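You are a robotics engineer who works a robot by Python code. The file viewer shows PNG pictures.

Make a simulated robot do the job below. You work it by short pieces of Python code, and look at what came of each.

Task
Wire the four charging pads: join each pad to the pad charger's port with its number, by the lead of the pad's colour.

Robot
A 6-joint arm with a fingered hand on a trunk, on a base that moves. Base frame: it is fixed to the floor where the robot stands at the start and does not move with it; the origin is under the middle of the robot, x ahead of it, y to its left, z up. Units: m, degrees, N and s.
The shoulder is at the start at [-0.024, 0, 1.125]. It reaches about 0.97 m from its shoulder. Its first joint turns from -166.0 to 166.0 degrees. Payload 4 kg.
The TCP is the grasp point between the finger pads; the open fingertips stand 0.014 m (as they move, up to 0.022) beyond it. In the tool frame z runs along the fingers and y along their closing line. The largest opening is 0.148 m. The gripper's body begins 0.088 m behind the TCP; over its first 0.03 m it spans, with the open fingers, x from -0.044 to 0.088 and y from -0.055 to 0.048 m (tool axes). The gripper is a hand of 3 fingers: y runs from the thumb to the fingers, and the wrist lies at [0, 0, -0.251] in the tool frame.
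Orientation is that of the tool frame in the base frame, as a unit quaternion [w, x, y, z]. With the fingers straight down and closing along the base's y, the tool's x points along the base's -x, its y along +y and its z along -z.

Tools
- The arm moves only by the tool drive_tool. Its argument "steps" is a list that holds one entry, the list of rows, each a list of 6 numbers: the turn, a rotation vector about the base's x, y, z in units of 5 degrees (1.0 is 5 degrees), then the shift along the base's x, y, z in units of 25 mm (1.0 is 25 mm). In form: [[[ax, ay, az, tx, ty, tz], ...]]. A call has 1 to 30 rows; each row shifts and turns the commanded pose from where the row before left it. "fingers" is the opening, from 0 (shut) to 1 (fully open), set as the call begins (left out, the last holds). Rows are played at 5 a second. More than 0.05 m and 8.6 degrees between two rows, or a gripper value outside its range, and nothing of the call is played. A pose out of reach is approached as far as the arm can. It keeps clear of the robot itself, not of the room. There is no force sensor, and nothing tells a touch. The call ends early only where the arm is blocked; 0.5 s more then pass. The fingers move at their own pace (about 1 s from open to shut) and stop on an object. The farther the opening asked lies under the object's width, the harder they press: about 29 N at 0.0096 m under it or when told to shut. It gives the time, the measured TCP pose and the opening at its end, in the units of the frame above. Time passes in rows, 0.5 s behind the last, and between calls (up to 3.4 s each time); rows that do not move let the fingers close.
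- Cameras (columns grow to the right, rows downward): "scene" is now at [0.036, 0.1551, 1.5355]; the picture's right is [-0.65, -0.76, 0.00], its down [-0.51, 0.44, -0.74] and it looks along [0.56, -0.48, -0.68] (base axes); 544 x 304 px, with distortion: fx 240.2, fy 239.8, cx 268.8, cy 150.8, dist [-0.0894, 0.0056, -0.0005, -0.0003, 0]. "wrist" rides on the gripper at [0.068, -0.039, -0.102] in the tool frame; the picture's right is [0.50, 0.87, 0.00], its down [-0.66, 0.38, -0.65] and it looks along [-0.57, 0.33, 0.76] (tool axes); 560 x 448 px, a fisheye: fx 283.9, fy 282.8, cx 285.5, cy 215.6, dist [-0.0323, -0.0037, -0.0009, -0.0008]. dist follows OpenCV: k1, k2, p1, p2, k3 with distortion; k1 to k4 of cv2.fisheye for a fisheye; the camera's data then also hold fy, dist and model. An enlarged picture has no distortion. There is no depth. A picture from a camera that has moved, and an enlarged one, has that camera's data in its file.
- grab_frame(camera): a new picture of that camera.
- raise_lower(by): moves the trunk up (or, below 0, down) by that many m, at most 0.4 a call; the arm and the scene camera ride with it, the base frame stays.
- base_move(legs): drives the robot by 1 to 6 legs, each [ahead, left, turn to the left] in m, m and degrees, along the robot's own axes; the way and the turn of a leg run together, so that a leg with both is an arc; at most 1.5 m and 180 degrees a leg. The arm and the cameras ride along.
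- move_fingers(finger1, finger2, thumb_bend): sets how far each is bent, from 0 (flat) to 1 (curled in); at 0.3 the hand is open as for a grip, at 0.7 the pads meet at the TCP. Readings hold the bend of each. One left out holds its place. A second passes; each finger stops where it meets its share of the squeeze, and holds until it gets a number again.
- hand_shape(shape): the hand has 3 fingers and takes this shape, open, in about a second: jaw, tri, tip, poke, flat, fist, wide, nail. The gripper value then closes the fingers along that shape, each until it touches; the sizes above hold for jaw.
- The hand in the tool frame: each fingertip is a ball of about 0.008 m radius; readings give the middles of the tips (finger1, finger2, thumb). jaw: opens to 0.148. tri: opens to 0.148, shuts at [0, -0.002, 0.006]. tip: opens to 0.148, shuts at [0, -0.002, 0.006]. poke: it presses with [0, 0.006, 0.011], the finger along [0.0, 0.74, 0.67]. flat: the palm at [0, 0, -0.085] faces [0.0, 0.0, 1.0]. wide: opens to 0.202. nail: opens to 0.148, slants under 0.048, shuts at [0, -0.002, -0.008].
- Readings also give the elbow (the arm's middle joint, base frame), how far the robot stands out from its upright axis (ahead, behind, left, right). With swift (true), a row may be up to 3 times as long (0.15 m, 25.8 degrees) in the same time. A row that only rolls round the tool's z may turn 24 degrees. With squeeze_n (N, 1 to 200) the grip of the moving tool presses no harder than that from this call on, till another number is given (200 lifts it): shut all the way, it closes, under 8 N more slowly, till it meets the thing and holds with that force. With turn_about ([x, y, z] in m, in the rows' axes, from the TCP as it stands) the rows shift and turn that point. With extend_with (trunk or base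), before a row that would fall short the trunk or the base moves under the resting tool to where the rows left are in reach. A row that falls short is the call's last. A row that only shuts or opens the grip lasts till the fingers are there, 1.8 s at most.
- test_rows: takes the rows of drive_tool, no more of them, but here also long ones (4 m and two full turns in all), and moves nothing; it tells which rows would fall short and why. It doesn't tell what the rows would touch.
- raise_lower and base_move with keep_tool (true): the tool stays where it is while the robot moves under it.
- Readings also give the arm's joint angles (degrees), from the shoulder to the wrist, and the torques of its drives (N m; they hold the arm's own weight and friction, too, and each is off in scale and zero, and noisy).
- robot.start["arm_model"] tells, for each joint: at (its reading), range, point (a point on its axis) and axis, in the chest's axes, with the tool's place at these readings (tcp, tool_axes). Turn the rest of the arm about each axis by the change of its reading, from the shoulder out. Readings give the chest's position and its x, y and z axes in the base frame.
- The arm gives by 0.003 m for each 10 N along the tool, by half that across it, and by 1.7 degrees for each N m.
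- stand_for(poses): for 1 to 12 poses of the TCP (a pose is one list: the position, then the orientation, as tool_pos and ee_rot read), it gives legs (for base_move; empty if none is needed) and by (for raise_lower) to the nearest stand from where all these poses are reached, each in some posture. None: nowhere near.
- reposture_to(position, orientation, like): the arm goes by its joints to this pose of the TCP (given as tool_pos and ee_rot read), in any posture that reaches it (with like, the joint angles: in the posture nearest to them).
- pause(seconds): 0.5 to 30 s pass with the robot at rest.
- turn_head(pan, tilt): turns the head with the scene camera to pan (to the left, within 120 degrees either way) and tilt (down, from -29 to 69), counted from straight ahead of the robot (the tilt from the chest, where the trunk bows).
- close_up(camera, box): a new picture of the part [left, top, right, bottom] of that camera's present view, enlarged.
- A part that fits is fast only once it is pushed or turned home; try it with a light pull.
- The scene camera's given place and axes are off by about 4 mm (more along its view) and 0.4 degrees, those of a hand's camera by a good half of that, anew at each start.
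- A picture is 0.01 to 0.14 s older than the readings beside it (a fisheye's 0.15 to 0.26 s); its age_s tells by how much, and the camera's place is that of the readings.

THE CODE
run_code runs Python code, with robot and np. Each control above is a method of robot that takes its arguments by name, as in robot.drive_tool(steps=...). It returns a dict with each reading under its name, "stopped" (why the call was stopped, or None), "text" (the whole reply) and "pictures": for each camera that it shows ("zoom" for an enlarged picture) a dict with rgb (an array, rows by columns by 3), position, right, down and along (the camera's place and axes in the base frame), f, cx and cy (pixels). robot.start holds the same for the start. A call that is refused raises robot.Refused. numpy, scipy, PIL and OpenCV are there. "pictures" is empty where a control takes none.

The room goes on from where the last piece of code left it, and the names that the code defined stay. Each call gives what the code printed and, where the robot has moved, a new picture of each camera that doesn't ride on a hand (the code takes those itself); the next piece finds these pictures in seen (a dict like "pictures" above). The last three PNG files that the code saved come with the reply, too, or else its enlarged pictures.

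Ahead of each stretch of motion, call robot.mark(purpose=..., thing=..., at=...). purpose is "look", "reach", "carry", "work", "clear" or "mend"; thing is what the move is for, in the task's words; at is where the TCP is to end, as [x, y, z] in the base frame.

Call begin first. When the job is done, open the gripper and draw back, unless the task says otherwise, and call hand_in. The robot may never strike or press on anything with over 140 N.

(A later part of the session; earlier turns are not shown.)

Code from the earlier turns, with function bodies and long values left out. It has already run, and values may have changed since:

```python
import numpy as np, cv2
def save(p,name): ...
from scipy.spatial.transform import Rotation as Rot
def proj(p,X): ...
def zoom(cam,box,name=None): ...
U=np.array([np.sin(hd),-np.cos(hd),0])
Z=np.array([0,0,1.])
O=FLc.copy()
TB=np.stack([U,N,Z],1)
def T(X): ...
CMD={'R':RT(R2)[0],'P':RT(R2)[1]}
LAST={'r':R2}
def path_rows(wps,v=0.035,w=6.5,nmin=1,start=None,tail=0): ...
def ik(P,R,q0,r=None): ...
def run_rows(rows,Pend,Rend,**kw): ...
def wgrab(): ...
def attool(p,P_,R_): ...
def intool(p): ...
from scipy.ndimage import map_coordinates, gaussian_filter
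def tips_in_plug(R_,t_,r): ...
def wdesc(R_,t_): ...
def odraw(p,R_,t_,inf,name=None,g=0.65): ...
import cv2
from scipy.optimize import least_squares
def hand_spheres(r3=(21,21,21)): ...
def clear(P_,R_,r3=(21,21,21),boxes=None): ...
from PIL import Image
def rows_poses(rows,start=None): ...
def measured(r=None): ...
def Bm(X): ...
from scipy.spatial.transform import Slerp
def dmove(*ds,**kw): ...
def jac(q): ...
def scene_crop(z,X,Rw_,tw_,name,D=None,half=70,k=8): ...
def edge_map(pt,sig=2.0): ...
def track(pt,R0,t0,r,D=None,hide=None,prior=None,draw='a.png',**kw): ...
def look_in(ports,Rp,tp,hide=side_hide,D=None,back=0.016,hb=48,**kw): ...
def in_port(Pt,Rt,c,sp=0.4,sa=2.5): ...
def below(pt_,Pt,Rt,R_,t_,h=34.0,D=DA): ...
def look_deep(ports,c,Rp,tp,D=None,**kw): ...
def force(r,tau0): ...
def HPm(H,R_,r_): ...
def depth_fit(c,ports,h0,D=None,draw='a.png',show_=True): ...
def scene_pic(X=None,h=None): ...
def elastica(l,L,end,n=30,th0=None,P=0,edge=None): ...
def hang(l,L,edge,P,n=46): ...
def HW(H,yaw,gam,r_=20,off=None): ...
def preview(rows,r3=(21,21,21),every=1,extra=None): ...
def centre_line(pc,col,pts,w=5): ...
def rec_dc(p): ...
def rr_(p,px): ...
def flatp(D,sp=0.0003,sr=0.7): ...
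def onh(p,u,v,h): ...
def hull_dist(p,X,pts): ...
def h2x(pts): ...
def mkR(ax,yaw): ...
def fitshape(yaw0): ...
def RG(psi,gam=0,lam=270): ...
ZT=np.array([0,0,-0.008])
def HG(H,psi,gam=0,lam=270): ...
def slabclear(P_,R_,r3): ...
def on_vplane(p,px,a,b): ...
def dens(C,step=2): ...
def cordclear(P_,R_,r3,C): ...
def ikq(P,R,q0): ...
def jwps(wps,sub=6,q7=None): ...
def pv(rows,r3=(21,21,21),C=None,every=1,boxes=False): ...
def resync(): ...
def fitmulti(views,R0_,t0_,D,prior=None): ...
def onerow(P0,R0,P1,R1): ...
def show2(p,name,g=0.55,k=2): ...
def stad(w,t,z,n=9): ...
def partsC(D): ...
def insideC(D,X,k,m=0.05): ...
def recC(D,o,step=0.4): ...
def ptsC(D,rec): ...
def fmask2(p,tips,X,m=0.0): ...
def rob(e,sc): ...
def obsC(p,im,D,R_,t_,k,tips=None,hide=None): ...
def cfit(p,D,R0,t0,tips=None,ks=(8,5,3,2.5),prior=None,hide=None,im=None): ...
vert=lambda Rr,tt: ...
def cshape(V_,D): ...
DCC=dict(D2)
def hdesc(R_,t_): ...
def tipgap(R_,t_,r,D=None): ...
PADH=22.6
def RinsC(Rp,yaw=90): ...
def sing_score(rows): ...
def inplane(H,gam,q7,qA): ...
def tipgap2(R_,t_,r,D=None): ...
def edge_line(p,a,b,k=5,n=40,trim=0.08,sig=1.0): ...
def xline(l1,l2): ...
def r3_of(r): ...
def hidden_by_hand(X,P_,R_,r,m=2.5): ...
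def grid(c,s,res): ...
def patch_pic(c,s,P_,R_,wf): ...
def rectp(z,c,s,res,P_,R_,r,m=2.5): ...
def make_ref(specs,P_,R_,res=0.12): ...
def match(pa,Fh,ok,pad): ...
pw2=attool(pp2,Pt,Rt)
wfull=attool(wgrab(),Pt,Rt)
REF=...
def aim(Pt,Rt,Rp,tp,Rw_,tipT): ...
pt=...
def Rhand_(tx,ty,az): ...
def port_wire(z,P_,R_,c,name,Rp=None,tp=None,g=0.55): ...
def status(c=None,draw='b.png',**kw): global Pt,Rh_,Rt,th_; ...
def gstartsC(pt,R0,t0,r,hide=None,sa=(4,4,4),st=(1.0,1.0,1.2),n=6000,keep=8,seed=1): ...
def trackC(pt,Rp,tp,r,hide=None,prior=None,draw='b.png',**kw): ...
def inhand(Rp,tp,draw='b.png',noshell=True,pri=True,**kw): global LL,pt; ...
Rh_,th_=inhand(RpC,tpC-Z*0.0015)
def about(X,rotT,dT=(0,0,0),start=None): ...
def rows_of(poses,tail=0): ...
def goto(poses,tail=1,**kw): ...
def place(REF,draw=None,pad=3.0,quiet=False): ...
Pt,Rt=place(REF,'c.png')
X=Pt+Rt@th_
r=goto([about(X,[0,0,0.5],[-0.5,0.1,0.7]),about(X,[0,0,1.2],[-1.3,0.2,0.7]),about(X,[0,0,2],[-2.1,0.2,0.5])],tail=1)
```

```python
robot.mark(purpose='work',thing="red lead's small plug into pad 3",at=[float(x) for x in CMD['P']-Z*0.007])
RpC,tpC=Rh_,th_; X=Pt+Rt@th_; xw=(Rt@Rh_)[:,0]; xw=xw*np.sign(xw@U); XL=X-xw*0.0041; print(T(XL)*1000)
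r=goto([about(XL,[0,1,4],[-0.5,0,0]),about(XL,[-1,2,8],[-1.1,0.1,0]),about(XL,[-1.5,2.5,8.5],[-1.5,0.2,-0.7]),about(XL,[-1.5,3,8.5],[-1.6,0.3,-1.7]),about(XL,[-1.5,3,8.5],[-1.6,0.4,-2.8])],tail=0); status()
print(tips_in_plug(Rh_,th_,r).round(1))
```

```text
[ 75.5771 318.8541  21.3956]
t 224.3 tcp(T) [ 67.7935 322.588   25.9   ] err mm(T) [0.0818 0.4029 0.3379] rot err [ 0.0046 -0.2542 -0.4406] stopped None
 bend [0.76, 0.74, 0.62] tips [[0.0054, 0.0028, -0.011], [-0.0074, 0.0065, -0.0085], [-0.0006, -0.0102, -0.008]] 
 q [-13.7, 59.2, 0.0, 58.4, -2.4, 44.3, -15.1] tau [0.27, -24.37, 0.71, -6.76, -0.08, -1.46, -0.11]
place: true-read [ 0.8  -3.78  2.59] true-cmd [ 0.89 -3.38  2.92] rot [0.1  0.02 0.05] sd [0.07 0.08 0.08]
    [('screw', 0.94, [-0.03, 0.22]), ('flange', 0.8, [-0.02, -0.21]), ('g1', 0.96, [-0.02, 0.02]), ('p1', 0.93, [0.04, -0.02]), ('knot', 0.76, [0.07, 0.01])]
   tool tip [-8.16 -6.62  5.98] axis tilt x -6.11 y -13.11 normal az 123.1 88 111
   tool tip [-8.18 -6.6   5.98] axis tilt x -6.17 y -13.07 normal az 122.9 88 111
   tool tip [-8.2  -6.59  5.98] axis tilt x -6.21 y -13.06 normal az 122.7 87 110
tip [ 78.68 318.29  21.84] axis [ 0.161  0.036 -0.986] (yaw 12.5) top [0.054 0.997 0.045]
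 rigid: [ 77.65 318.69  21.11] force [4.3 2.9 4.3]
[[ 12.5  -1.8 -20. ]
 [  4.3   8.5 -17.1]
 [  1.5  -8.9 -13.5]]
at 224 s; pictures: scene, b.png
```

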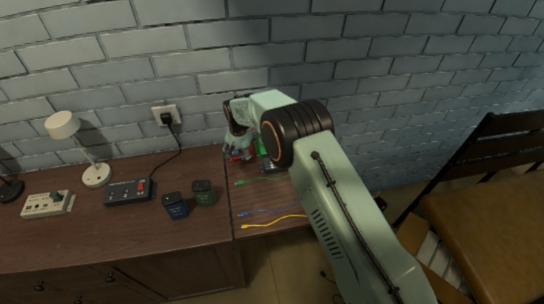

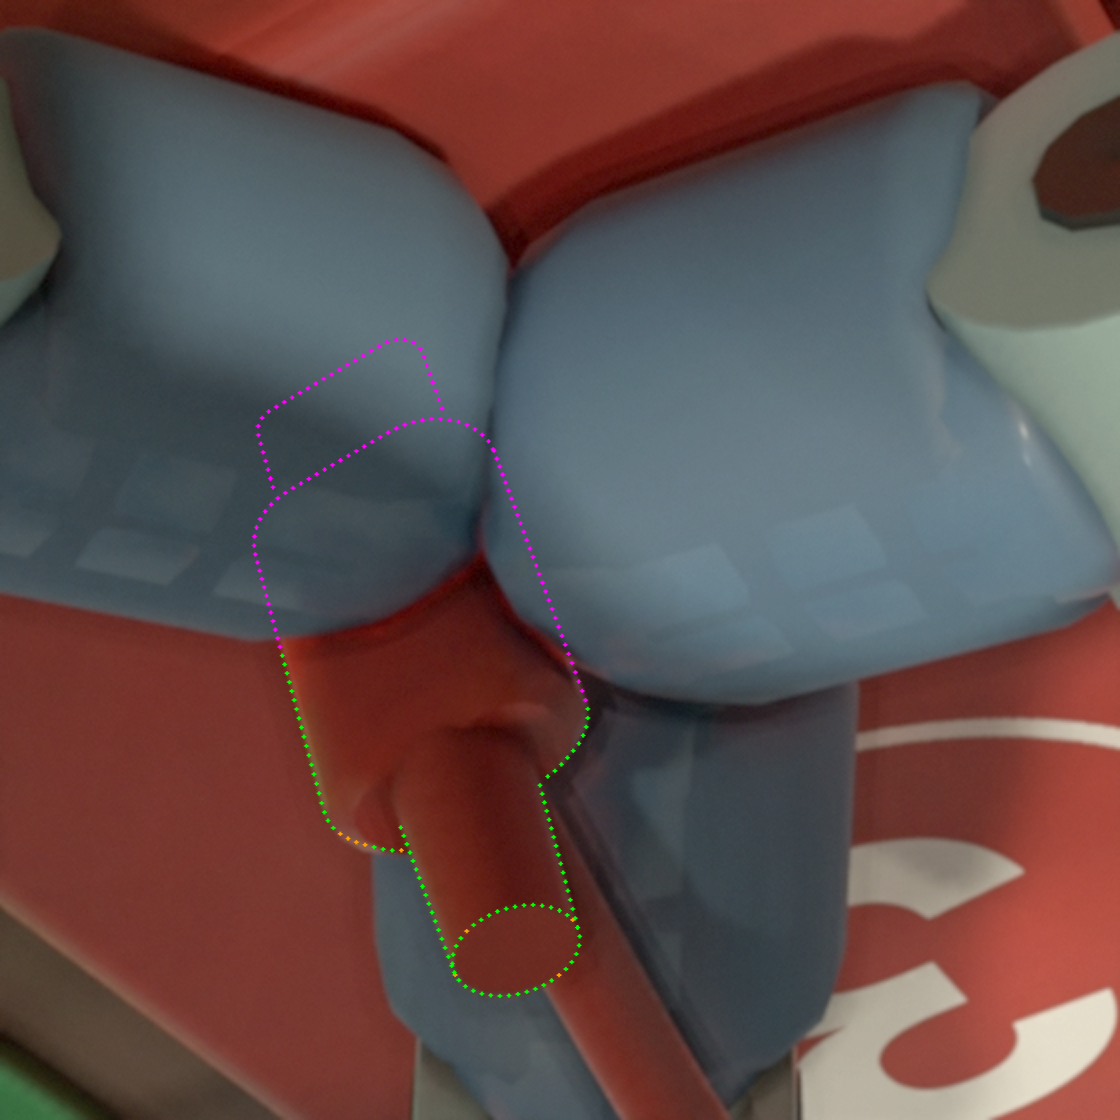

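```python
RpC,tpC=Rh_,th_; X=Pt+Rt@th_
def about2(X,tilt,tw,dT):
    dR_=Rot.from_rotvec(np.radians(tw)*Z).as_matrix()@Rot.from_rotvec(np.radians(TB@np.array([tilt[0],tilt[1],0.]))).as_matrix()
    return about(X,np.degrees(Rot.from_matrix(dR_).as_rotvec())@TB,dT)
ps=[about2(X,(-0.5,4),0.5,[0,0,0.3]),about2(X,(-1,8),1.5,[0,0,0.3]),about2(X,(-1.5,11),3.5,[0,0,0]),about2(X,(-1.5,12),6,[0,0.1,-0.6]),about2(X,(-1.5,12.5),8.5,[0,0.2,-1.2]),about2(X,(-1.5,12.5),11,[0,0.2,-1.6])]
print(ik(*ps[-1],r['joint angles']),clear(*ps[-1],r3_of(r)))
r=goto(ps,tail=0); status()
print(tips_in_plug(Rh_,th_,r).round(1))
```

```text
(array([ -8.2,  61.2,   0. ,  55.5,  19.4,  49.2, -44. ]), 0.0) {'pad3': (-0.3, 38), 'table': 22.3}
t 225.8 tcp(T) [ 69.7914 321.5257  28.7   ] err mm(T) [0.3865 0.5568 2.7291] rot err [ 0.0352 -0.3281 -0.544 ] stopped None
 bend [0.76, 0.74, 0.62] tips [[0.0054, 0.0028, -0.011], [-0.0074, 0.0065, -0.0085], [-0.0006, -0.0102, -0.008]] 
 q [-8.3, 60.8, 0.0, 55.7, 19.0, 49.1, -43.3] tau [2.1, -23.45, 0.06, -7.14, -0.08, -1.38, -0.06]
place: true-read [-0.23 -0.97 -2.16] true-cmd [ 0.16 -0.41  0.57] rot [-0.04  0.03 -0.1 ] sd [0.31 0.62 0.96]
    [('screw', 0.9, [-0.06, 0.09]), ('flange', 0.87, [0.65, -0.16])]
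   tool tip [-8.41 -6.66  5.24] axis tilt x -7.09 y -13.30 normal az 125.2 84 114
   tool tip [-8.41 -6.66  5.24] axis tilt x -7.08 y -13.31 normal az 125.3 84 114
   tool tip [-8.41 -6.66  5.24] axis tilt x -7.09 y -13.30 normal az 125.2 84 114
tip [ 78.39 321.46  18.55] axis [-0.041  0.006 -0.999] (yaw 171.8) top [-0.088  0.996  0.009]
 rigid: [ 77.97 321.4   17.89] force [4.4 0.9 3.1]
[[ 12.5  -2.2 -19.6]
 [  4.7   8.4 -16.4]
 [  1.3  -8.9 -12.9]]
at 226 s; pictures: scene, b.png
```

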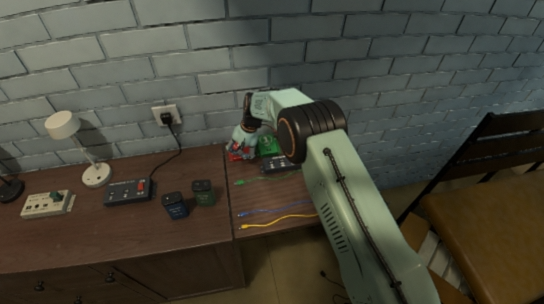

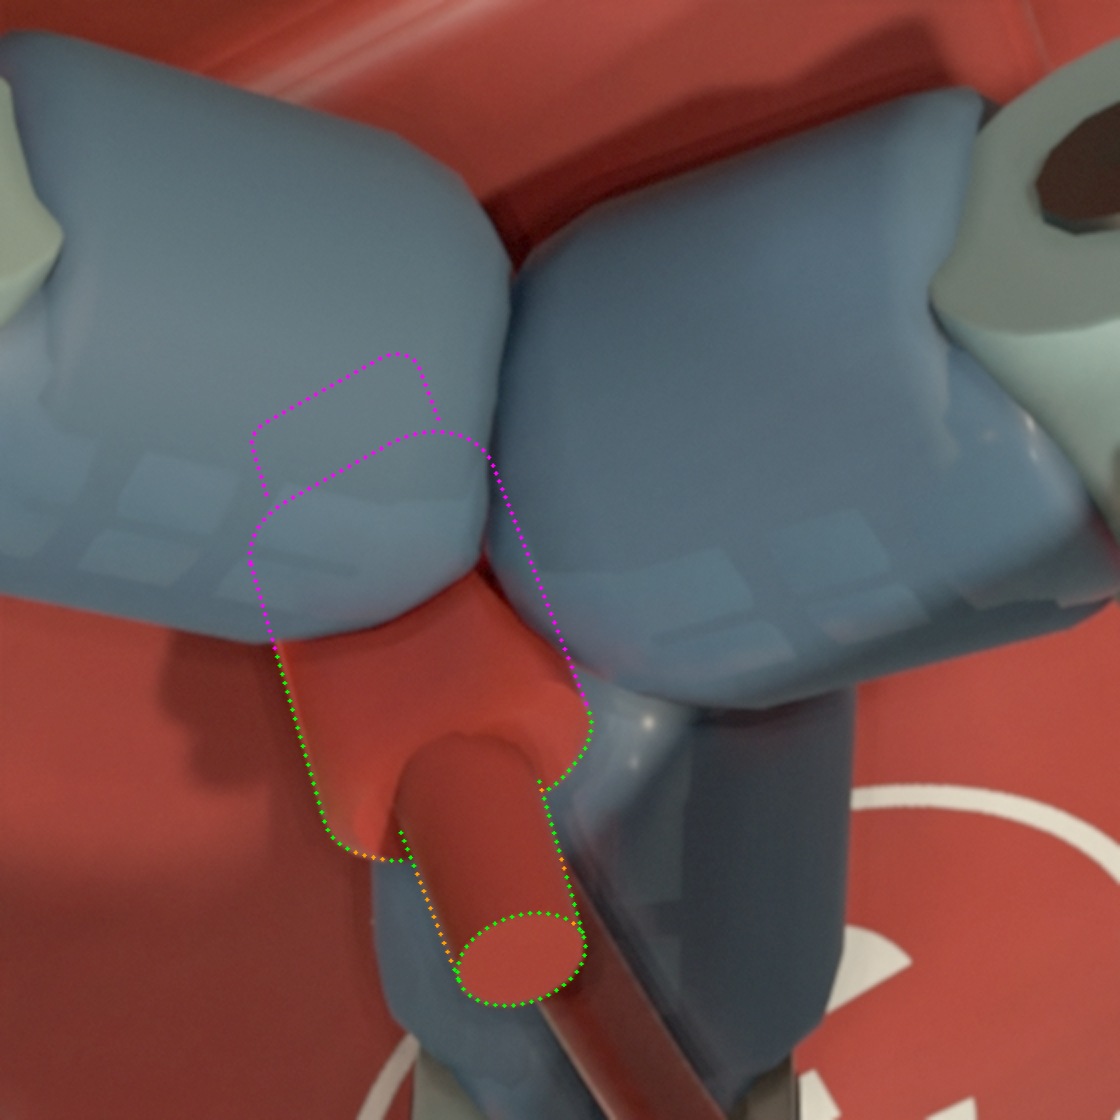

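```python
w=wgrab(); Image.fromarray(cv2.resize((255*(w['rgb']/255.)**0.7).astype(np.uint8),None,fx=2,fy=2,interpolation=cv2.INTER_CUBIC)).save('a.png')
REF['dP']=TB@np.array([0.5,-3.2,2.5])/1000; REF['dPm']=TB@np.array([0,-3.0,1.2])/1000
Pt,Rt=place(REF,'c.png'); print(wdesc(Rt@Rh_,Pt+Rt@th_))
zs=scene_pic(Bm([79,318,30])[0],20); show2(zs,'b.png',0.7)
```

```text
place: true-read [-0.36 -1.77 -0.8 ] true-cmd [ 0.03 -1.21  1.93] rot [-0.04  0.03 -0.11] sd [0.35 0.65 1.  ]
    [('screw', 0.91, [-0.55, 0.14]), ('flange', 0.86, [0.09, -0.14])]
tip [ 78.26 320.66  19.91] axis [-0.041  0.006 -0.999] (yaw 171.9) top [-0.088  0.996  0.009]
at 226 s; pictures: a.png, c.png, b.png
```

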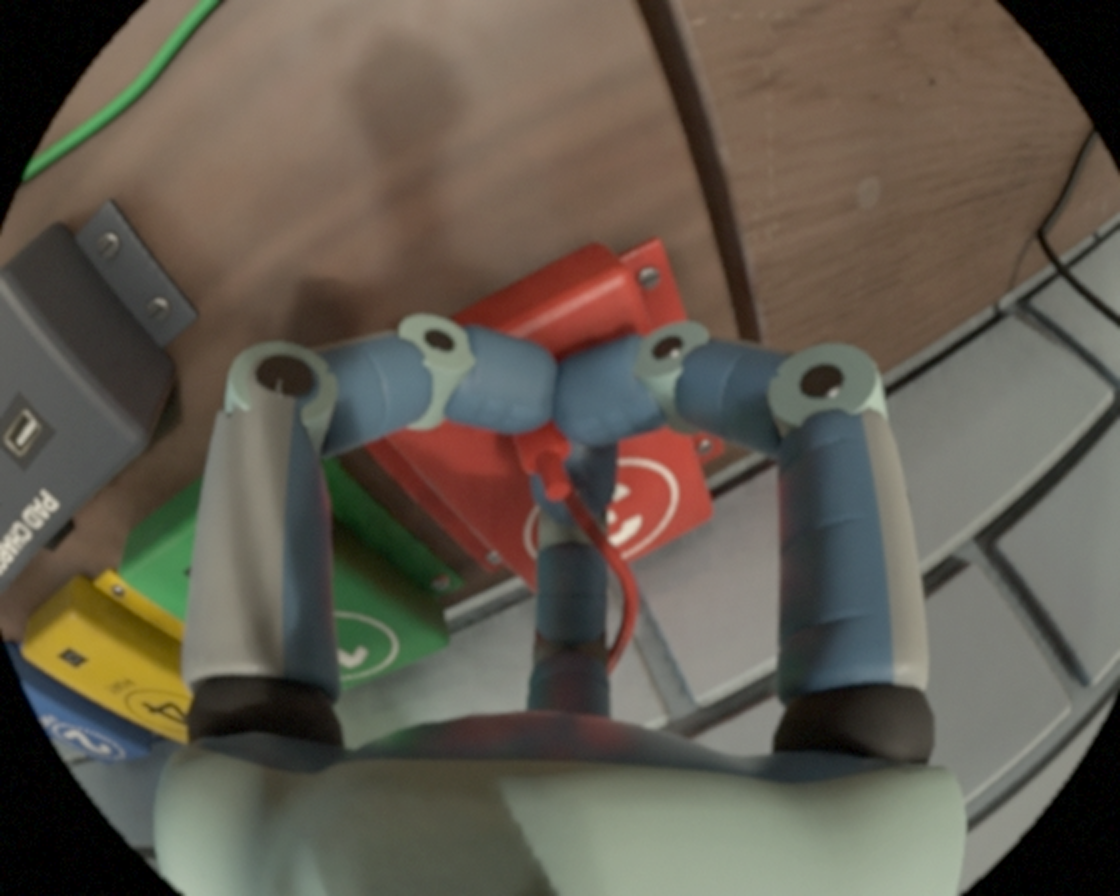

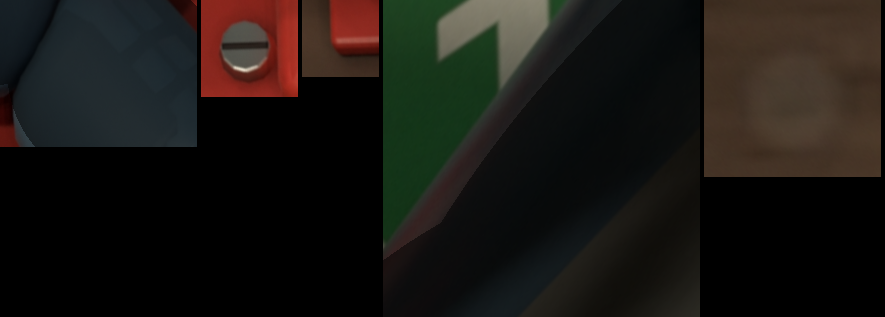

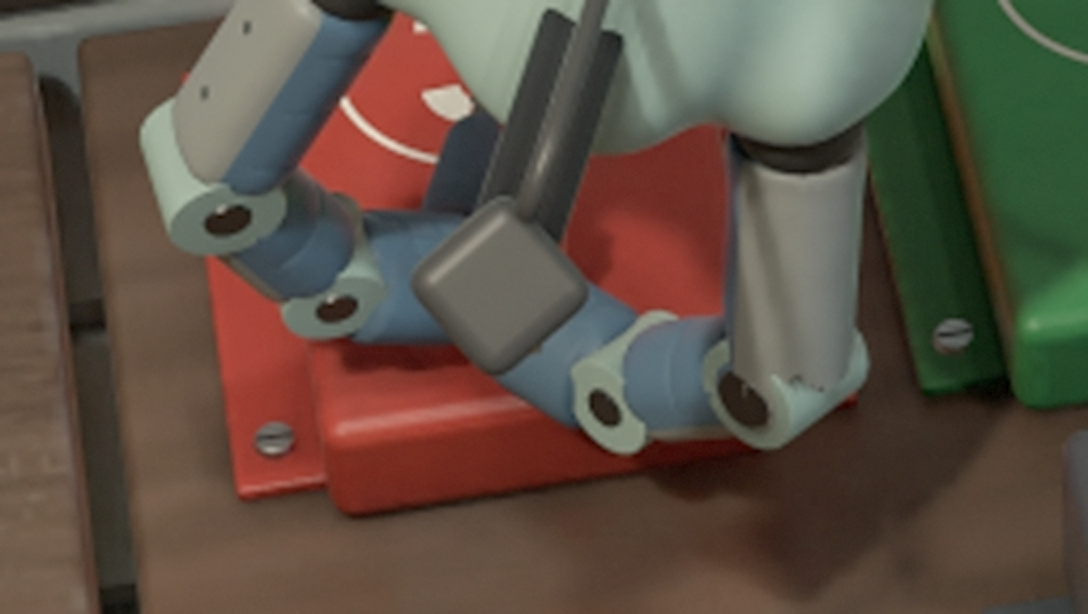

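```python
def patch_pic(c,s,P_,R_,wf):
    X,_=grid(c,(s[0],s[1]),min(s)/2); q=proj(attool(wf,P_,R_),X); cq=(q.max(0)+q.min(0))/2; hb_=max(47,(q.max(0)-q.min(0)).max()/2+3)
    if not(4<cq[0]<556 and 4<cq[1]<380): return None
    cq=np.clip(cq,hb_,[559-hb_,447-hb_]); return zoom('wrist',[cq[0]-hb_,cq[1]-hb_,cq[0]+hb_,cq[1]+hb_])
def patch_from(pw_,nm,c,s,res=0.12,okf=None):
    X,sh=grid(c,s,res); q=proj(pw_,X); im=np.log(pw_['rgb'].astype(np.float32)+12)
    I=np.stack([map_coordinates(im[...,k],[q[:,1],q[:,0]],order=3,mode='nearest') for k in range(3)],1).reshape(*sh,3)
    Fh=gaussian_filter(I,(1.2,1.2,0))-gaussian_filter(I,(5,5,0)); ok=np.ones(sh,bool) if okf is None else okf(q).reshape(sh)
    return dict(nm=nm,c=np.array(c,float),s=s,F=Fh,ok=ok,I=I,res=res)
print((T(onh(pw2,*h2x((660,915)),PADH))*1000).round(1),(T(onh(pw2,*h2x((810,930)),PADH))*1000).round(1))
REF['p']+= [patch_from(pw2,'ring3',(61,388,PADH),(7.2,7.2),okf=lambda q:(q[:,1]>452)&(q[:,0]>360)),patch_from(wfull,'cscrew',(145.4,233.1,3.5),(6,6),0.24),patch_from(wfull,'cscrew2',tuple(T(onh(wfull,153,111,3.5))*1000),(6,6),0.24),patch_from(wfull,'knot2',(-45,324.4,0),(14.4,14.4),0.48)]
Pt,Rt=place(REF,'c.png'); print(wdesc(Rt@Rh_,Pt+Rt@th_))
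```

```text
[ 79.5 383.   22.6] [ 61.7 394.1  22.6]
place: true-read [-0.38 -1.79 -0.79] true-cmd [ 0.01 -1.23  1.94] rot [-0.04  0.03 -0.1 ] sd [0.35 0.66 1.02]
    [('screw', 0.9, [-0.57, 0.14]), ('flange', 0.87, [0.08, -0.16])]
tip [ 78.24 320.64  19.92] axis [-0.041  0.006 -0.999] (yaw 171.9) top [-0.088  0.996  0.009]
at 226 s; pictures: c.png
```

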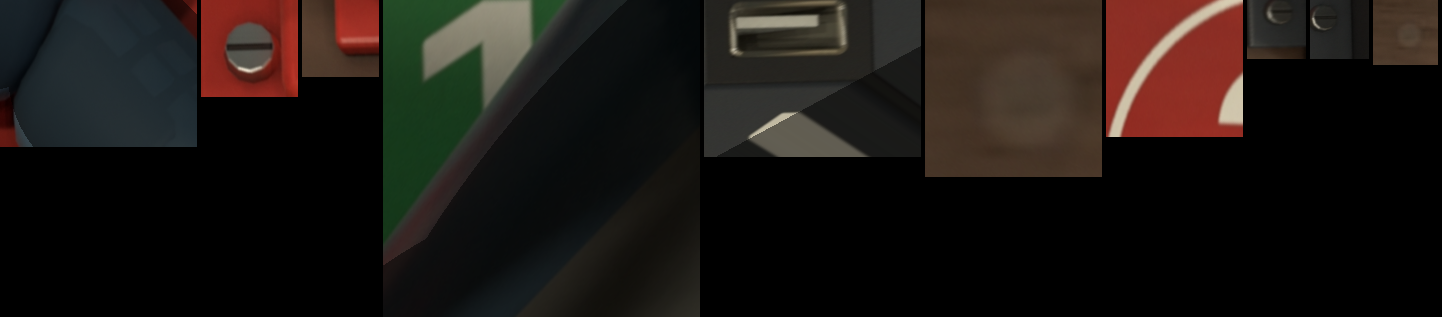

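```python
def place(REF,draw=None,pads=(7.2,3.84,1.44),quiet=False,verbose=False):
    r=LAST['r']; Pm_,Rm_=measured(); P0=0.5*(Pm_+REF['dPm'])+0.5*(CMD['P']+REF['dP']); R0=REF['dR']@Rm_; P_,R_=P0,R0; wf=wgrab(); zs_={}; oc=intool(pt)['position']
    for it,pd0 in enumerate(pads):
        ob=[]; tiles=[]
        for pa in REF['p']:
            pd=round(pd0/pa['res'])*pa['res']; s2=(pa['s'][0]+pd,pa['s'][1]+pd)
            if it==0: zs_[pa['nm']]=patch_pic(pa['c'],s2,P_,R_,wf)
            if zs_[pa['nm']] is None: continue
            Fh,ok,I=rectp(zs_[pa['nm']],pa['c'],s2,pa['res'],P_,R_,r,1.5); m=match(pa,Fh,ok,pd)
            tiles.append((np.exp(I)-12).clip(0,255).astype(np.uint8)[::-1]//np.where(ok[::-1],1,2)[...,None].astype(np.uint8))
            if verbose: print(it,pa['nm'],None if m is None else (m[0].round(2),round(m[1],2),round(m[2],2)))
            if m is None or m[1]<0.5 or (m[2]<0.5 and it==0): continue
            X=Bm(pa['c']+np.r_[m[0],0])[0]; ob.append((pa,R_.T@(X-P_),m))
        def resid(x):
            Rr=Rot.from_rotvec(np.radians(x[3:])).as_matrix()@R0; Pp=P0+TB@x[:3]/1000; out=[]
            for pa,Xt,m in ob:
                o_=Pp+Rr@oc; d_=Rr@(Xt-oc); Xc=Bm(pa['c'])[0]; Y=o_+d_*((Xc[2]-o_[2])/d_[2]); out.append(((Y-Xc)@TB)[:2]*1000)
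            return Pp,Rr,out
        x0=np.zeros(6)
        for sg in (8,2,1):
            def f(x):
                out=resid(x)[2]; return np.r_[np.concatenate([rob((e@m[3])/(0.03 if pa['nm']=='port' else 0.08*pa['res']/0.12)/sg*min(1,m[2]*1.5),2.0) for e,(pa,_,m) in zip(out,ob)]),x[:2]/1.5,x[2]/1.5,x[3:]/0.2]
            s=least_squares(f,x0); x0=s.x
        P_,R_,out=resid(s.x)
    if not quiet:
        print('place: true-read',((P_-Pm_)@TB*1000).round(2),'true-cmd',((P_-CMD['P'])@TB*1000).round(2),'rot',(s.x[3:]@TB).round(2),'sd',np.sqrt(np.diag(np.linalg.inv(s.jac.T@s.jac)))[:3].round(2))
        print('   ',[(pa['nm'],round(m[1],2),e.round(2).tolist()) for e,(pa,_,m) in zip(out,ob)])
    if draw:
        H_=max(t.shape[0] for t in tiles); Image.fromarray(np.hstack([np.pad(t,((0,H_-t.shape[0]),(0,4),(0,0))) for t in tiles])).save(draw)
    return P_,R_
Pt,Rt=place(REF,'c.png',verbose=True); print(wdesc(Rt@Rh_,Pt+Rt@th_))
```

```text
0 port (array([-6.6, -5.8]), 0.16, 0.21)
0 screw (array([-0.47, -0.69]), 0.9, 1.0)
0 flange (array([ 0.13, -1.14]), 0.85, 1.0)
0 g1 (array([-2.52,  4.43]), 0.71, 0.46)
0 p1 (array([1.83, 4.16]), 0.79, 1.0)
0 knot (array([ 0.19, -3.78]), 0.72, 1.0)
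0 ring3 (array([-1.72,  1.17]), 0.89, 1.0)
0 cscrew (array([2.25, 3.27]), 0.64, 1.0)
0 cscrew2 (array([0.97, 3.77]), 0.65, 1.0)
0 knot2 (array([-0.03, -3.35]), 0.91, 1.0)
1 port None
1 screw (array([-0.05,  0.05]), 0.9, 1.0)
1 flange (array([ 0.28, -0.29]), 0.85, 1.0)
1 g1 (array([-0.32, -0.51]), 0.74, 0.43)
1 p1 (array([-0.02,  0.01]), 0.88, 1.0)
1 knot (array([-0.03, -0.09]), 0.75, 1.0)
1 ring3 (array([0.6 , 0.46]), 0.89, 1.0)
1 cscrew (array([0.12, 0.23]), 0.64, 1.0)
1 cscrew2 (array([-0.45,  0.68]), 0.66, 1.0)
1 knot2 (array([-0.29,  0.3 ]), 0.92, 1.0)
2 port None
2 screw (array([-0.07,  0.07]), 0.91, 1.0)
2 flange (array([ 0.27, -0.28]), 0.85, 1.0)
2 g1 (array([-0.12, -0.19]), 0.75, 0.42)
2 p1 (array([ 0.02, -0.  ]), 0.88, 1.0)
2 knot (array([-0.  , -0.13]), 0.75, 1.0)
2 ring3 (array([0.77, 0.87]), 0.9, 1.0)
2 cscrew (array([0.16, 0.23]), 0.64, 1.0)
2 cscrew2 (array([-0.44,  0.72]), 0.66, 1.0)
2 knot2 (array([-0.26,  0.27]), 0.93, 1.0)
place: true-read [ 0.77 -3.99  0.81] true-cmd [ 1.15 -3.44  3.54] rot [-0.04  0.33 -1.79] sd [0.12 0.08 0.07]
    [('screw', 0.91, [-0.06, 0.07]), ('flange', 0.85, [0.28, -0.28]), ('g1', 0.75, [-0.13, -0.23]), ('p1', 0.88, [0.03, -0.0]), ('knot', 0.75, [0.02, -0.12]), ('ring3', 0.9, [0.79, 0.83]), ('cscrew', 0.64, [0.16, 0.23]), ('cscrew2', 0.66, [-0.44, 0.72]), ('knot2', 0.93, [-0.24, 0.27])]
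tip [ 79.36 318.17  21.48] axis [-0.046  0.007 -0.999] (yaw 171.3) top [-0.059  0.998  0.01 ]
at 226 s; pictures: c.png
```

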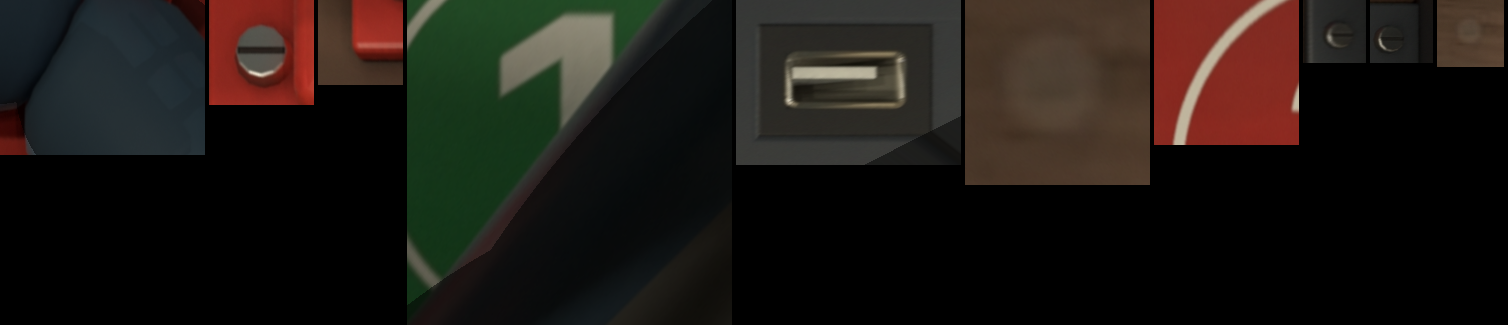

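```python
RpC,tpC=Rh_,th_; X=Pt+Rt@th_
ps=[about2(X,(0,0),-1,[0,0,0]),about2(X,(0,0),-2,[0.1,0.2,-1.0]),about2(X,(0,0),-3,[0.3,0.5,-2.2]),about2(X,(0,0),-4,[0.5,0.8,-3.4]),about2(X,(0,0),-5,[0.6,1.0,-4.6]),about2(X,(0,0),-5.5,[0.7,1.2,-5.5])]
r=goto(ps,tail=1,squeeze_n=10); status()
print(tips_in_plug(Rh_,th_,r).round(1))
```

```text
t 227.4 tcp(T) [ 71.4226 320.9787  25.4   ] err mm(T) [ 1.3387 -2.037   4.9291] rot err [ 0.3113 -0.3664  0.0851] stopped None
 bend [0.76, 0.75, 0.62] tips [[0.0047, 0.0016, -0.0089], [-0.006, 0.0059, -0.0089], [0.0005, -0.0097, -0.0091]] 
 q [-8.5, 60.1, 0.0, 57.9, 18.6, 46.0, -38.5] tau [4.13, -21.78, 0.37, -6.63, -0.69, -2.69, -0.12]
place: true-read [-0.59 -3.74  0.86] true-cmd [ 0.75 -5.78  5.79] rot [-0.07 -0.01 -0.07] sd [0.11 0.07 0.07]
    [('screw', 0.9, [-0.18, 0.19]), ('flange', 0.83, [0.11, -0.1]), ('g1', 0.85, [-0.02, -0.12]), ('p1', 0.88, [0.14, -0.03]), ('knot', 0.75, [0.15, -0.05]), ('ring3', 0.89, [0.81, 0.82]), ('cscrew', 0.67, [0.03, 0.22]), ('cscrew2', 0.66, [-0.55, 0.73]), ('knot2', 0.93, [-0.03, 0.33])]
   tool tip [-8.11 -5.29  3.63] axis tilt x -8.12 y -8.62 normal az 121.8 91 120
   tool tip [-8.12 -5.29  3.63] axis tilt x -8.13 y -8.61 normal az 121.8 91 120
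   tool tip [-8.11 -5.29  3.62] axis tilt x -8.12 y -8.62 normal az 121.8 91 120
tip [ 79.19 318.15  20.22] axis [-0.07   0.091 -0.993] (yaw 127.8) top [-0.044  0.995  0.094]
 rigid: [ 79.72 317.43  18.28] force [10.4  1.1 10. ]
[[ 11.8  -1.6 -15.1]
 [  5.    7.7 -14.2]
 [  2.5  -9.  -13. ]]
at 227 s; pictures: scene, b.png
```

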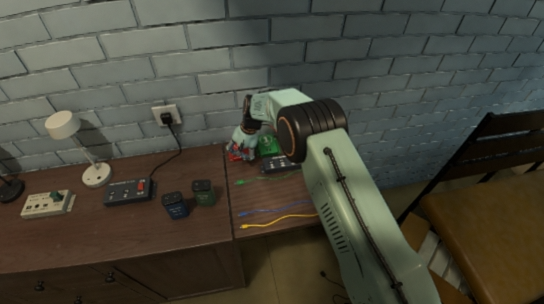

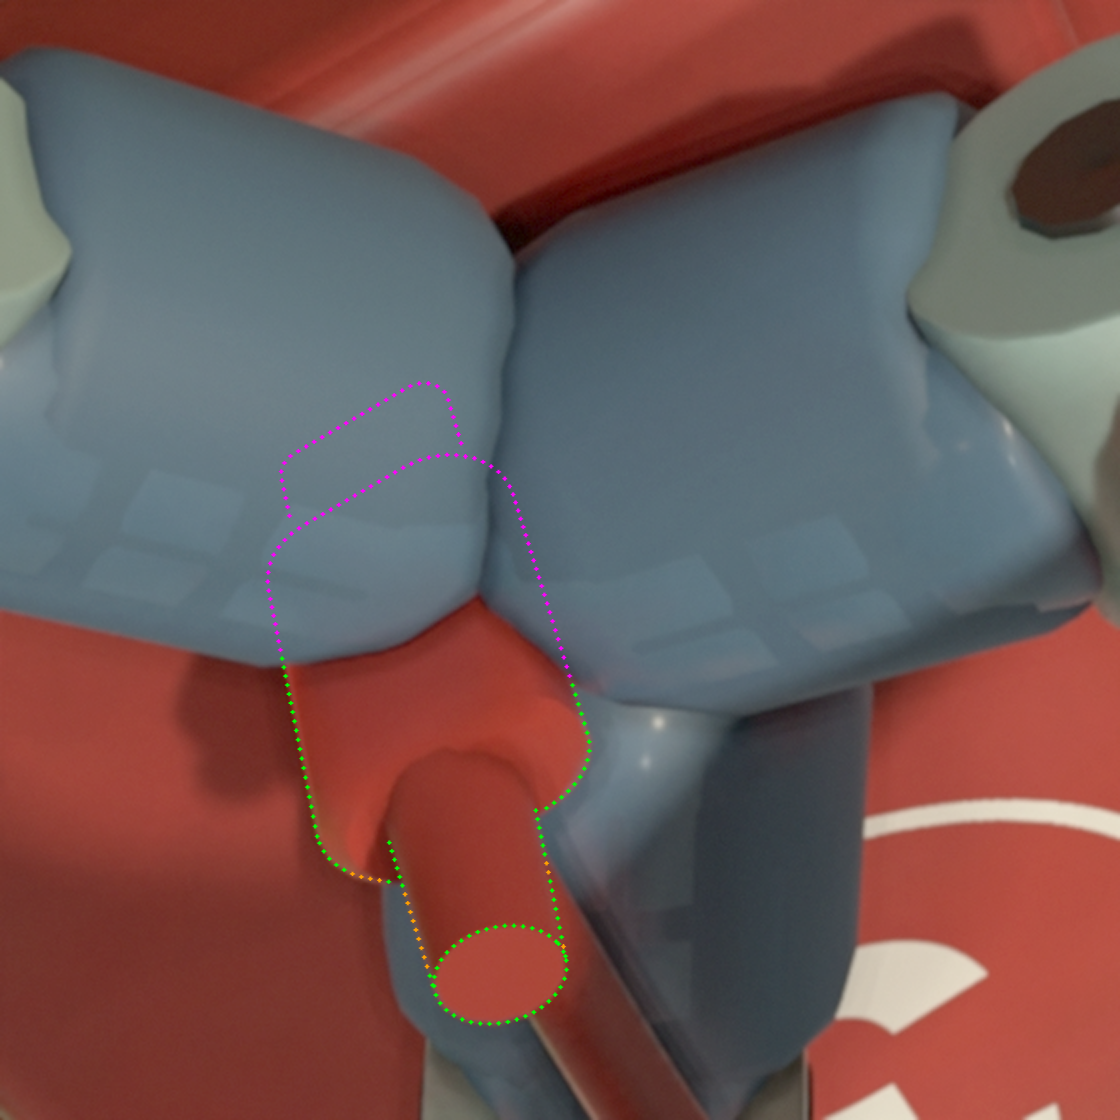

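```python
RpC,tpC=Rh_,th_; X=Pt+Rt@th_
ps=[about2(X,(-1.5,0),-0.7,[-0.2,0.6,-0.3]),about2(X,(-3,0),-1.4,[-0.4,1.2,-1.2]),about2(X,(-4,0),-2,[-0.4,1.7,-2.2]),about2(X,(-4,0),-2,[-0.4,2.0,-3.2])]
r=goto(ps,tail=1); status()
print(tips_in_plug(Rh_,th_,r).round(1),clear(Pt,Rt,r3_of(r)))
```

```text
t 228.5 tcp(T) [ 70.3731 322.0172  23.2   ] err mm(T) [ 0.7011 -3.7134  5.8803] rot err [ 0.1126 -0.41   -0.3259] stopped None
 bend [0.76, 0.75, 0.62] tips [[0.0044, 0.0011, -0.0102], [-0.0044, 0.0064, -0.0096], [0.0004, -0.011, -0.0098]] 
 q [-8.5, 63.5, 0.0, 50.5, 17.0, 53.2, -33.1] tau [4.03, -21.25, 0.25, -7.54, -0.57, -4.09, -0.18]
place: true-read [-0.1  -3.01  2.22] true-cmd [ 0.6  -6.73  8.1 ] rot [-0.04 -0.04 -0.04] sd [0.11 0.07 0.08]
    [('screw', 0.94, [-0.13, 0.09]), ('flange', 0.93, [0.15, -0.14]), ('g1', 0.86, [-0.01, -0.06]), ('p1', 0.95, [0.16, -0.02]), ('knot', 0.78, [0.11, -0.02]), ('ring3', 0.88, [0.71, 0.72]), ('cscrew', 0.68, [0.06, 0.15]), ('cscrew2', 0.64, [-0.52, 0.73]), ('knot2', 0.93, [-0.01, 0.26])]
   tool tip [-8.22 -6.26  3.54] axis tilt x -7.88 y -10.46 normal az 121.1 89 116
   tool tip [-8.21 -6.26  3.54] axis tilt x -7.88 y -10.45 normal az 121.1 89 116
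   tool tip [-8.22 -6.26  3.55] axis tilt x -7.88 y -10.47 normal az 121.1 89 116
tip [ 79.23 318.35  19.21] axis [-0.055 -0.008 -0.998] (yaw -171.8) top [-0.022  1.    -0.007]
 rigid: [ 78.64 319.12  19.34] force [15.1  4.3 13. ]
[[ 11.4  -1.4 -16.4]
 [  6.7   7.7 -15.6]
 [  2.2  -9.6 -13.3]] {'pad3': (-0.3, 38), 'table': 22.3}
at 229 s; pictures: scene, b.png
```

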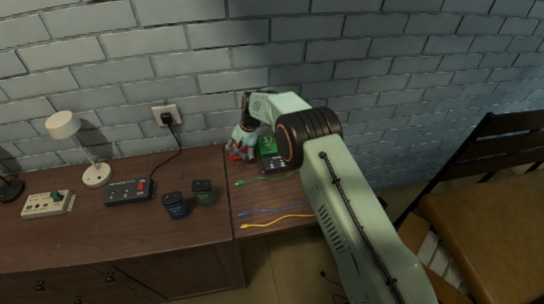

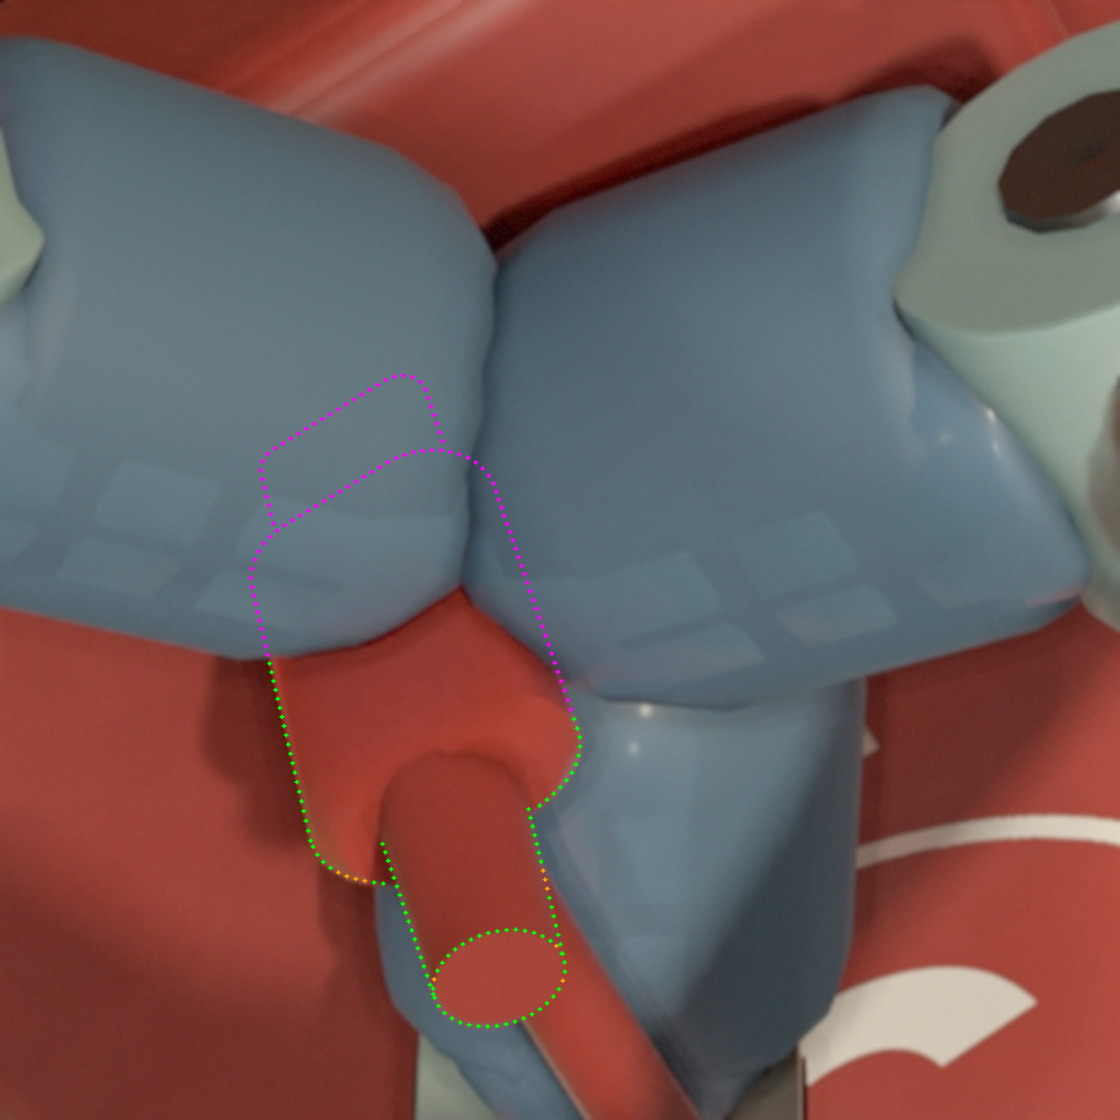

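```python
RpC,tpC=Rh_,th_
r=dmove([0,-2.0,3.2],[0,-2.0,3.2],tail=0)
OFF=np.array([0.5,-2.5,1.0])
HC_=np.array([79.2,318.3,19.2+24.5])      # rear face of the plug
g=HG(HC_+[0,1.2,9]-OFF,150,4,270)
P0,R0=CMD['P'],CMD['R']; sl=Slerp([0,1],Rot.from_matrix([R0,g[1]])); H0_=T(P0+R0@ZT)*1000; H1_=T(g[0]+g[1]@ZT)*1000; print(H0_,H1_)
def mixp(s,H): R_=sl(s).as_matrix(); return Bm(H)[0]-R_@ZT,R_
wps=[mixp(0.05,H0_+[0.5,0.3,3]),mixp(0.3,H0_+(H1_-H0_)*0.55),g]
rows=path_rows(wps,v=0.006,w=7,tail=2)
def plugclear(P_,R_,r3,c,htop):
    X,rad=hand_spheres(r3); Xw=((P_-O)*1000+X@R_.T)@TB-[c[0],c[1],0]
    d=np.hypot(np.maximum(np.hypot(np.maximum(np.abs(Xw[:,0])-2.46,0),Xw[:,1])-3,0),np.maximum(Xw[:,2]-htop,0))-rad; return round(float(d.min()),1)
for P_,R_ in rows_poses(rows): P_=P_+TB@OFF/1000; print((T(P_+R_@ZT)*1000).round(1),plugclear(P_,R_,(20,20,20),HC_,HC_[2]),clear(P_,R_,(20,20,20)))
```

```text
t 229.3 tcp(T) [ 70.3359 321.7967  24.3   ] err mm(T) [0.6639 0.0661 0.5803] rot err [ 0.1126 -0.41   -0.3259] stopped None
 bend [0.76, 0.75, 0.62] tips [[0.0051, 0.002, -0.0098], [-0.0044, 0.0064, -0.0096], [-0.0002, -0.0101, -0.0077]] 
 q [-8.4, 62.6, 0.0, 52.1, 17.2, 52.4, -33.5] tau [2.58, -26.57, 0.25, -7.16, 0.04, -1.39, -0.17]
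[ 71.8579 321.159   31.3941] [ 78.7 322.   51.7]
[ 72.7 318.8  34.4] 4.9 {'pad3': (-0.8, 38), 'table': 21.8}
[ 74.1 319.   38.5] 5.4 {'pad3': (3.7, 38), 'table': 26.3}
[ 75.7 319.1  42.6] 6.0 {'pad3': (8.3, 38), 'table': 30.9}
[ 76.8 319.2  45.5] 6.3 {'pad3': (11.7, 38), 'table': 34.3}
[ 77.5 319.2  47.8] 6.7 {'pad3': (14.4, 38), 'table': 37.0}
[ 78.3 319.3  49.9] 7.8 {'table': 39.5}
[ 78.9 319.4  51.8] 8.5 {'table': 41.7}
[ 79.2 319.5  52.7] 8.9 {'table': 42.7}
[ 79.2 319.5  52.7] 8.9 {'table': 42.7}
[ 79.2 319.5  52.7] 8.9 {'table': 42.7}
at 229 s; pictures: scene
```

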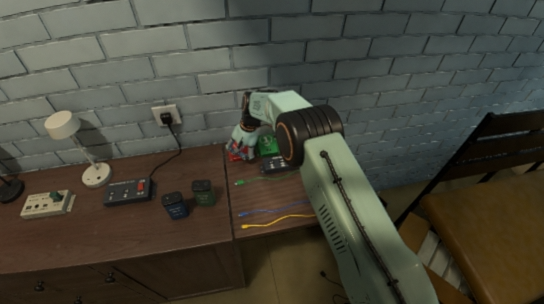

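```python
r=run_rows(rows,*g,fingers=0.17,squeeze_n=200)
Pt,Rt=place(REF,'c.png')
w=wgrab(); save(w,'a.png')
def world_plug(Rw0,tw0,draw='b.png',prior=None,hb=47,**kw):
    """fit a free or seated small plug; poses in the true frame"""
    global pt
    r=LAST['r']; Rp=Rt.T@Rw0; tp=Rt.T@(tw0-Pt); q=proj(intool(wgrab()),tp-Rp[:,2]*0.017)[0]; pt=intool(zoom('wrist',[q[0]-hb,q[1]-hb,q[0]+hb,q[1]+hb]))
    hide=kw.pop('hide',None)
    L=trackC(pt,Rp,tp,r,hide,(lambda R_,t_:prior(Rt@R_,Pt+Rt@t_)) if prior else None,draw,**kw); R_,t_=L[0][:2]; print(wdesc(Rt@R_,Pt+Rt@t_)); return Rt@R_,Pt+Rt@t_
Rw_,tw_=world_plug(RinsC(None,90),Bm([79.2,318.3,19.2])[0])
```

```text
t 231.4 tcp(T) [ 79.7455 321.1182  44.2   ] err mm(T) [ 1.0455 -1.4399  0.4805] rot err [-0.0313 -0.2202 -0.1855] stopped None
 bend [0.69, 0.69, 0.57] tips [[0.0173, 0.0099, -0.008], [-0.0177, 0.0102, -0.0086], [-0.0004, -0.0204, -0.0083]] 
 q [-13.4, 63.0, 0.0, 46.3, -3.3, 59.5, 14.7] tau [0.46, -26.32, 0.25, -6.85, -0.04, -0.22, -0.14]
place: true-read [-1.44 -1.18  1.31] true-cmd [-0.39 -2.62  1.79] rot [0.01 0.08 0.06] sd [0.13 0.11 0.24]
    [('port', 0.65, [-0.0, 0.0]), ('screw', 0.94, [0.1, -0.15]), ('flange', 0.91, [-0.05, 0.1]), ('g1', 0.99, [0.4, -0.02])]
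   tool tip [-0.63 -2.96 24.17] axis tilt x 4.32 y -9.95 normal az 88.3 116 211
   tool tip [-1.11 -2.57 24.17] axis tilt x 3.38 y -9.21 normal az 88.1 111 213
   tool tip [-0.89 -2.68 23.82] axis tilt x 3.06 y -8.94 normal az 87.6 109 209
tip [ 78.99 318.66  21.2 ] axis [-0.073 -0.104 -0.992] (yaw -125.1) top [-0.028  0.994 -0.102]
at 232 s; pictures: scene, c.png, a.png, b.png
```

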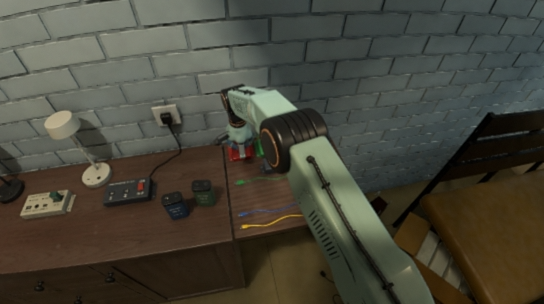

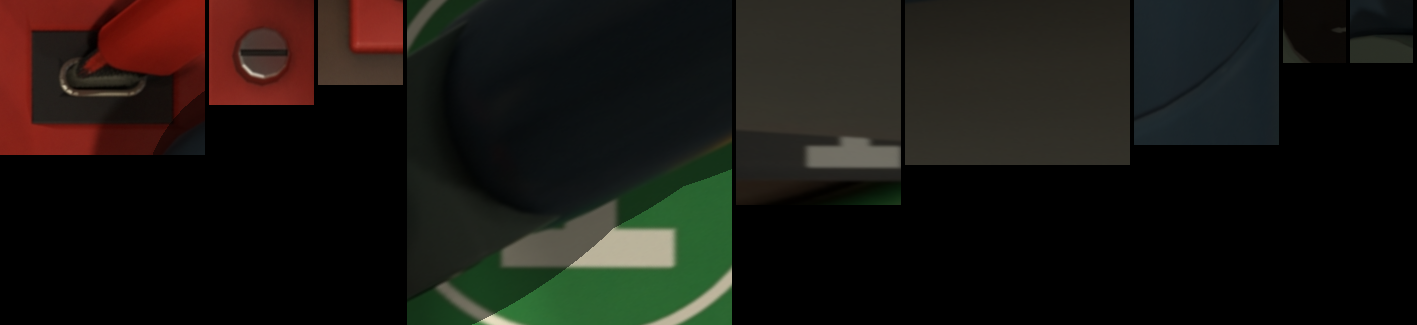

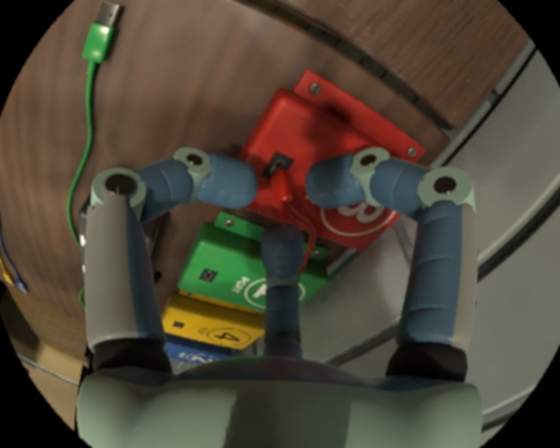

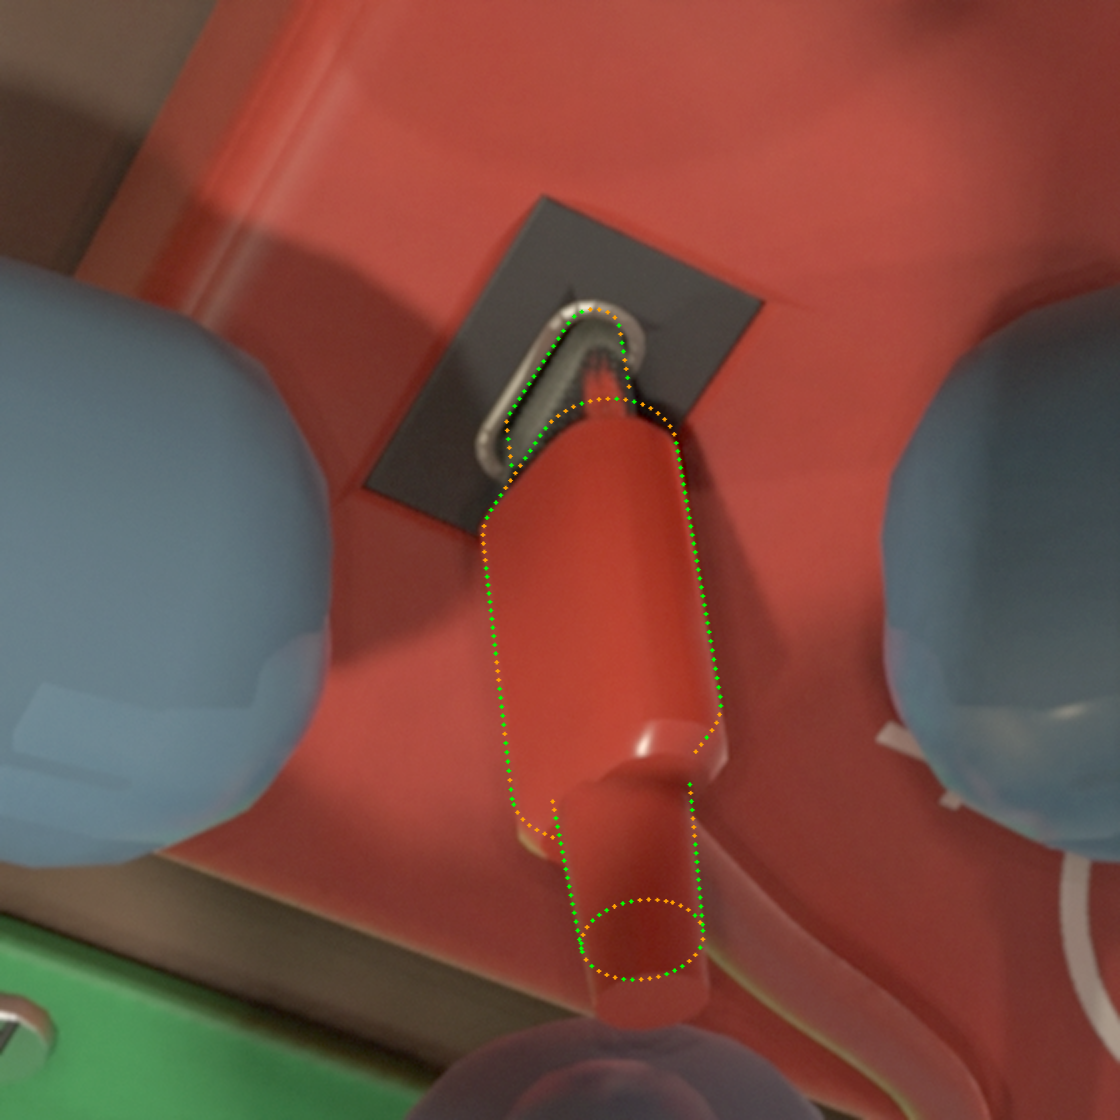

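```python
OBh=dict(body=[(483,522),(495,650),(514,805),(528,848),(553,860),(678,440),(700,590),(723,720),(728,755),(716,780),(522,468),(560,432),(600,416),(650,422)],rel=[(556,815),(575,910),(593,995),(693,800),(702,900),(710,990),(650,1030),(612,1021),(690,1020)])
ptw=attool(pt,Pt,Rt)
Rw_,tw_,s=fitmulti([(ptw,OBh)],Rw_,tw_,DCC); print(s.cost,wdesc(Rw_,tw_))
inport=lambda R_,t_:[((T(t_-R_[:,2]*(22.3-T(t_)[2]*1000)/1000)*1000)[i]-c)/0.2 for i,c in enumerate((79.1,318.45))]
Rw_,tw_,s=fitmulti([(ptw,OBh)],Rw_,tw_,DCC,prior=inport); print(s.cost,wdesc(Rw_,tw_))
Rp_,tp_,ob=cfit(pt,DCC,Rt.T@Rw_,Rt.T@(tw_-Pt),r['fingertips'],ks=(3,2.5),prior=lambda R_,t_:inport(Rt@R_,Pt+Rt@t_),hide=lambda q:q[:,1]<200); print(wdesc(Rt@Rp_,Pt+Rt@tp_)); odraw(pt,Rp_,tp_,ob,'b.png')
q=proj(intool(wgrab()),tp_)[0]; zp=zoom('wrist',[q[0]-18,q[1]-16,q[0]+18,q[1]+20]); port_wire(zp,Pt,Rt,[79,318.5,PADH],'a.png',Rp_,tp_); show2(zp,'c.png')
```

```text
2.620372909178344 tip [ 78.53 318.24  20.36] axis [-0.217 -0.211 -0.953] (yaw -135.8) top [ 0.006  0.976 -0.217]
3.168923719136096 tip [ 78.58 318.21  20.35] axis [-0.215 -0.212 -0.953] (yaw -135.4) top [ 0.007  0.976 -0.219]
tip [ 78.6  318.32  20.45] axis [-0.214 -0.205 -0.955] (yaw -136.2) top [ 0.009  0.977 -0.212]
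at 232 s; pictures: b.png, a.png, c.png
```

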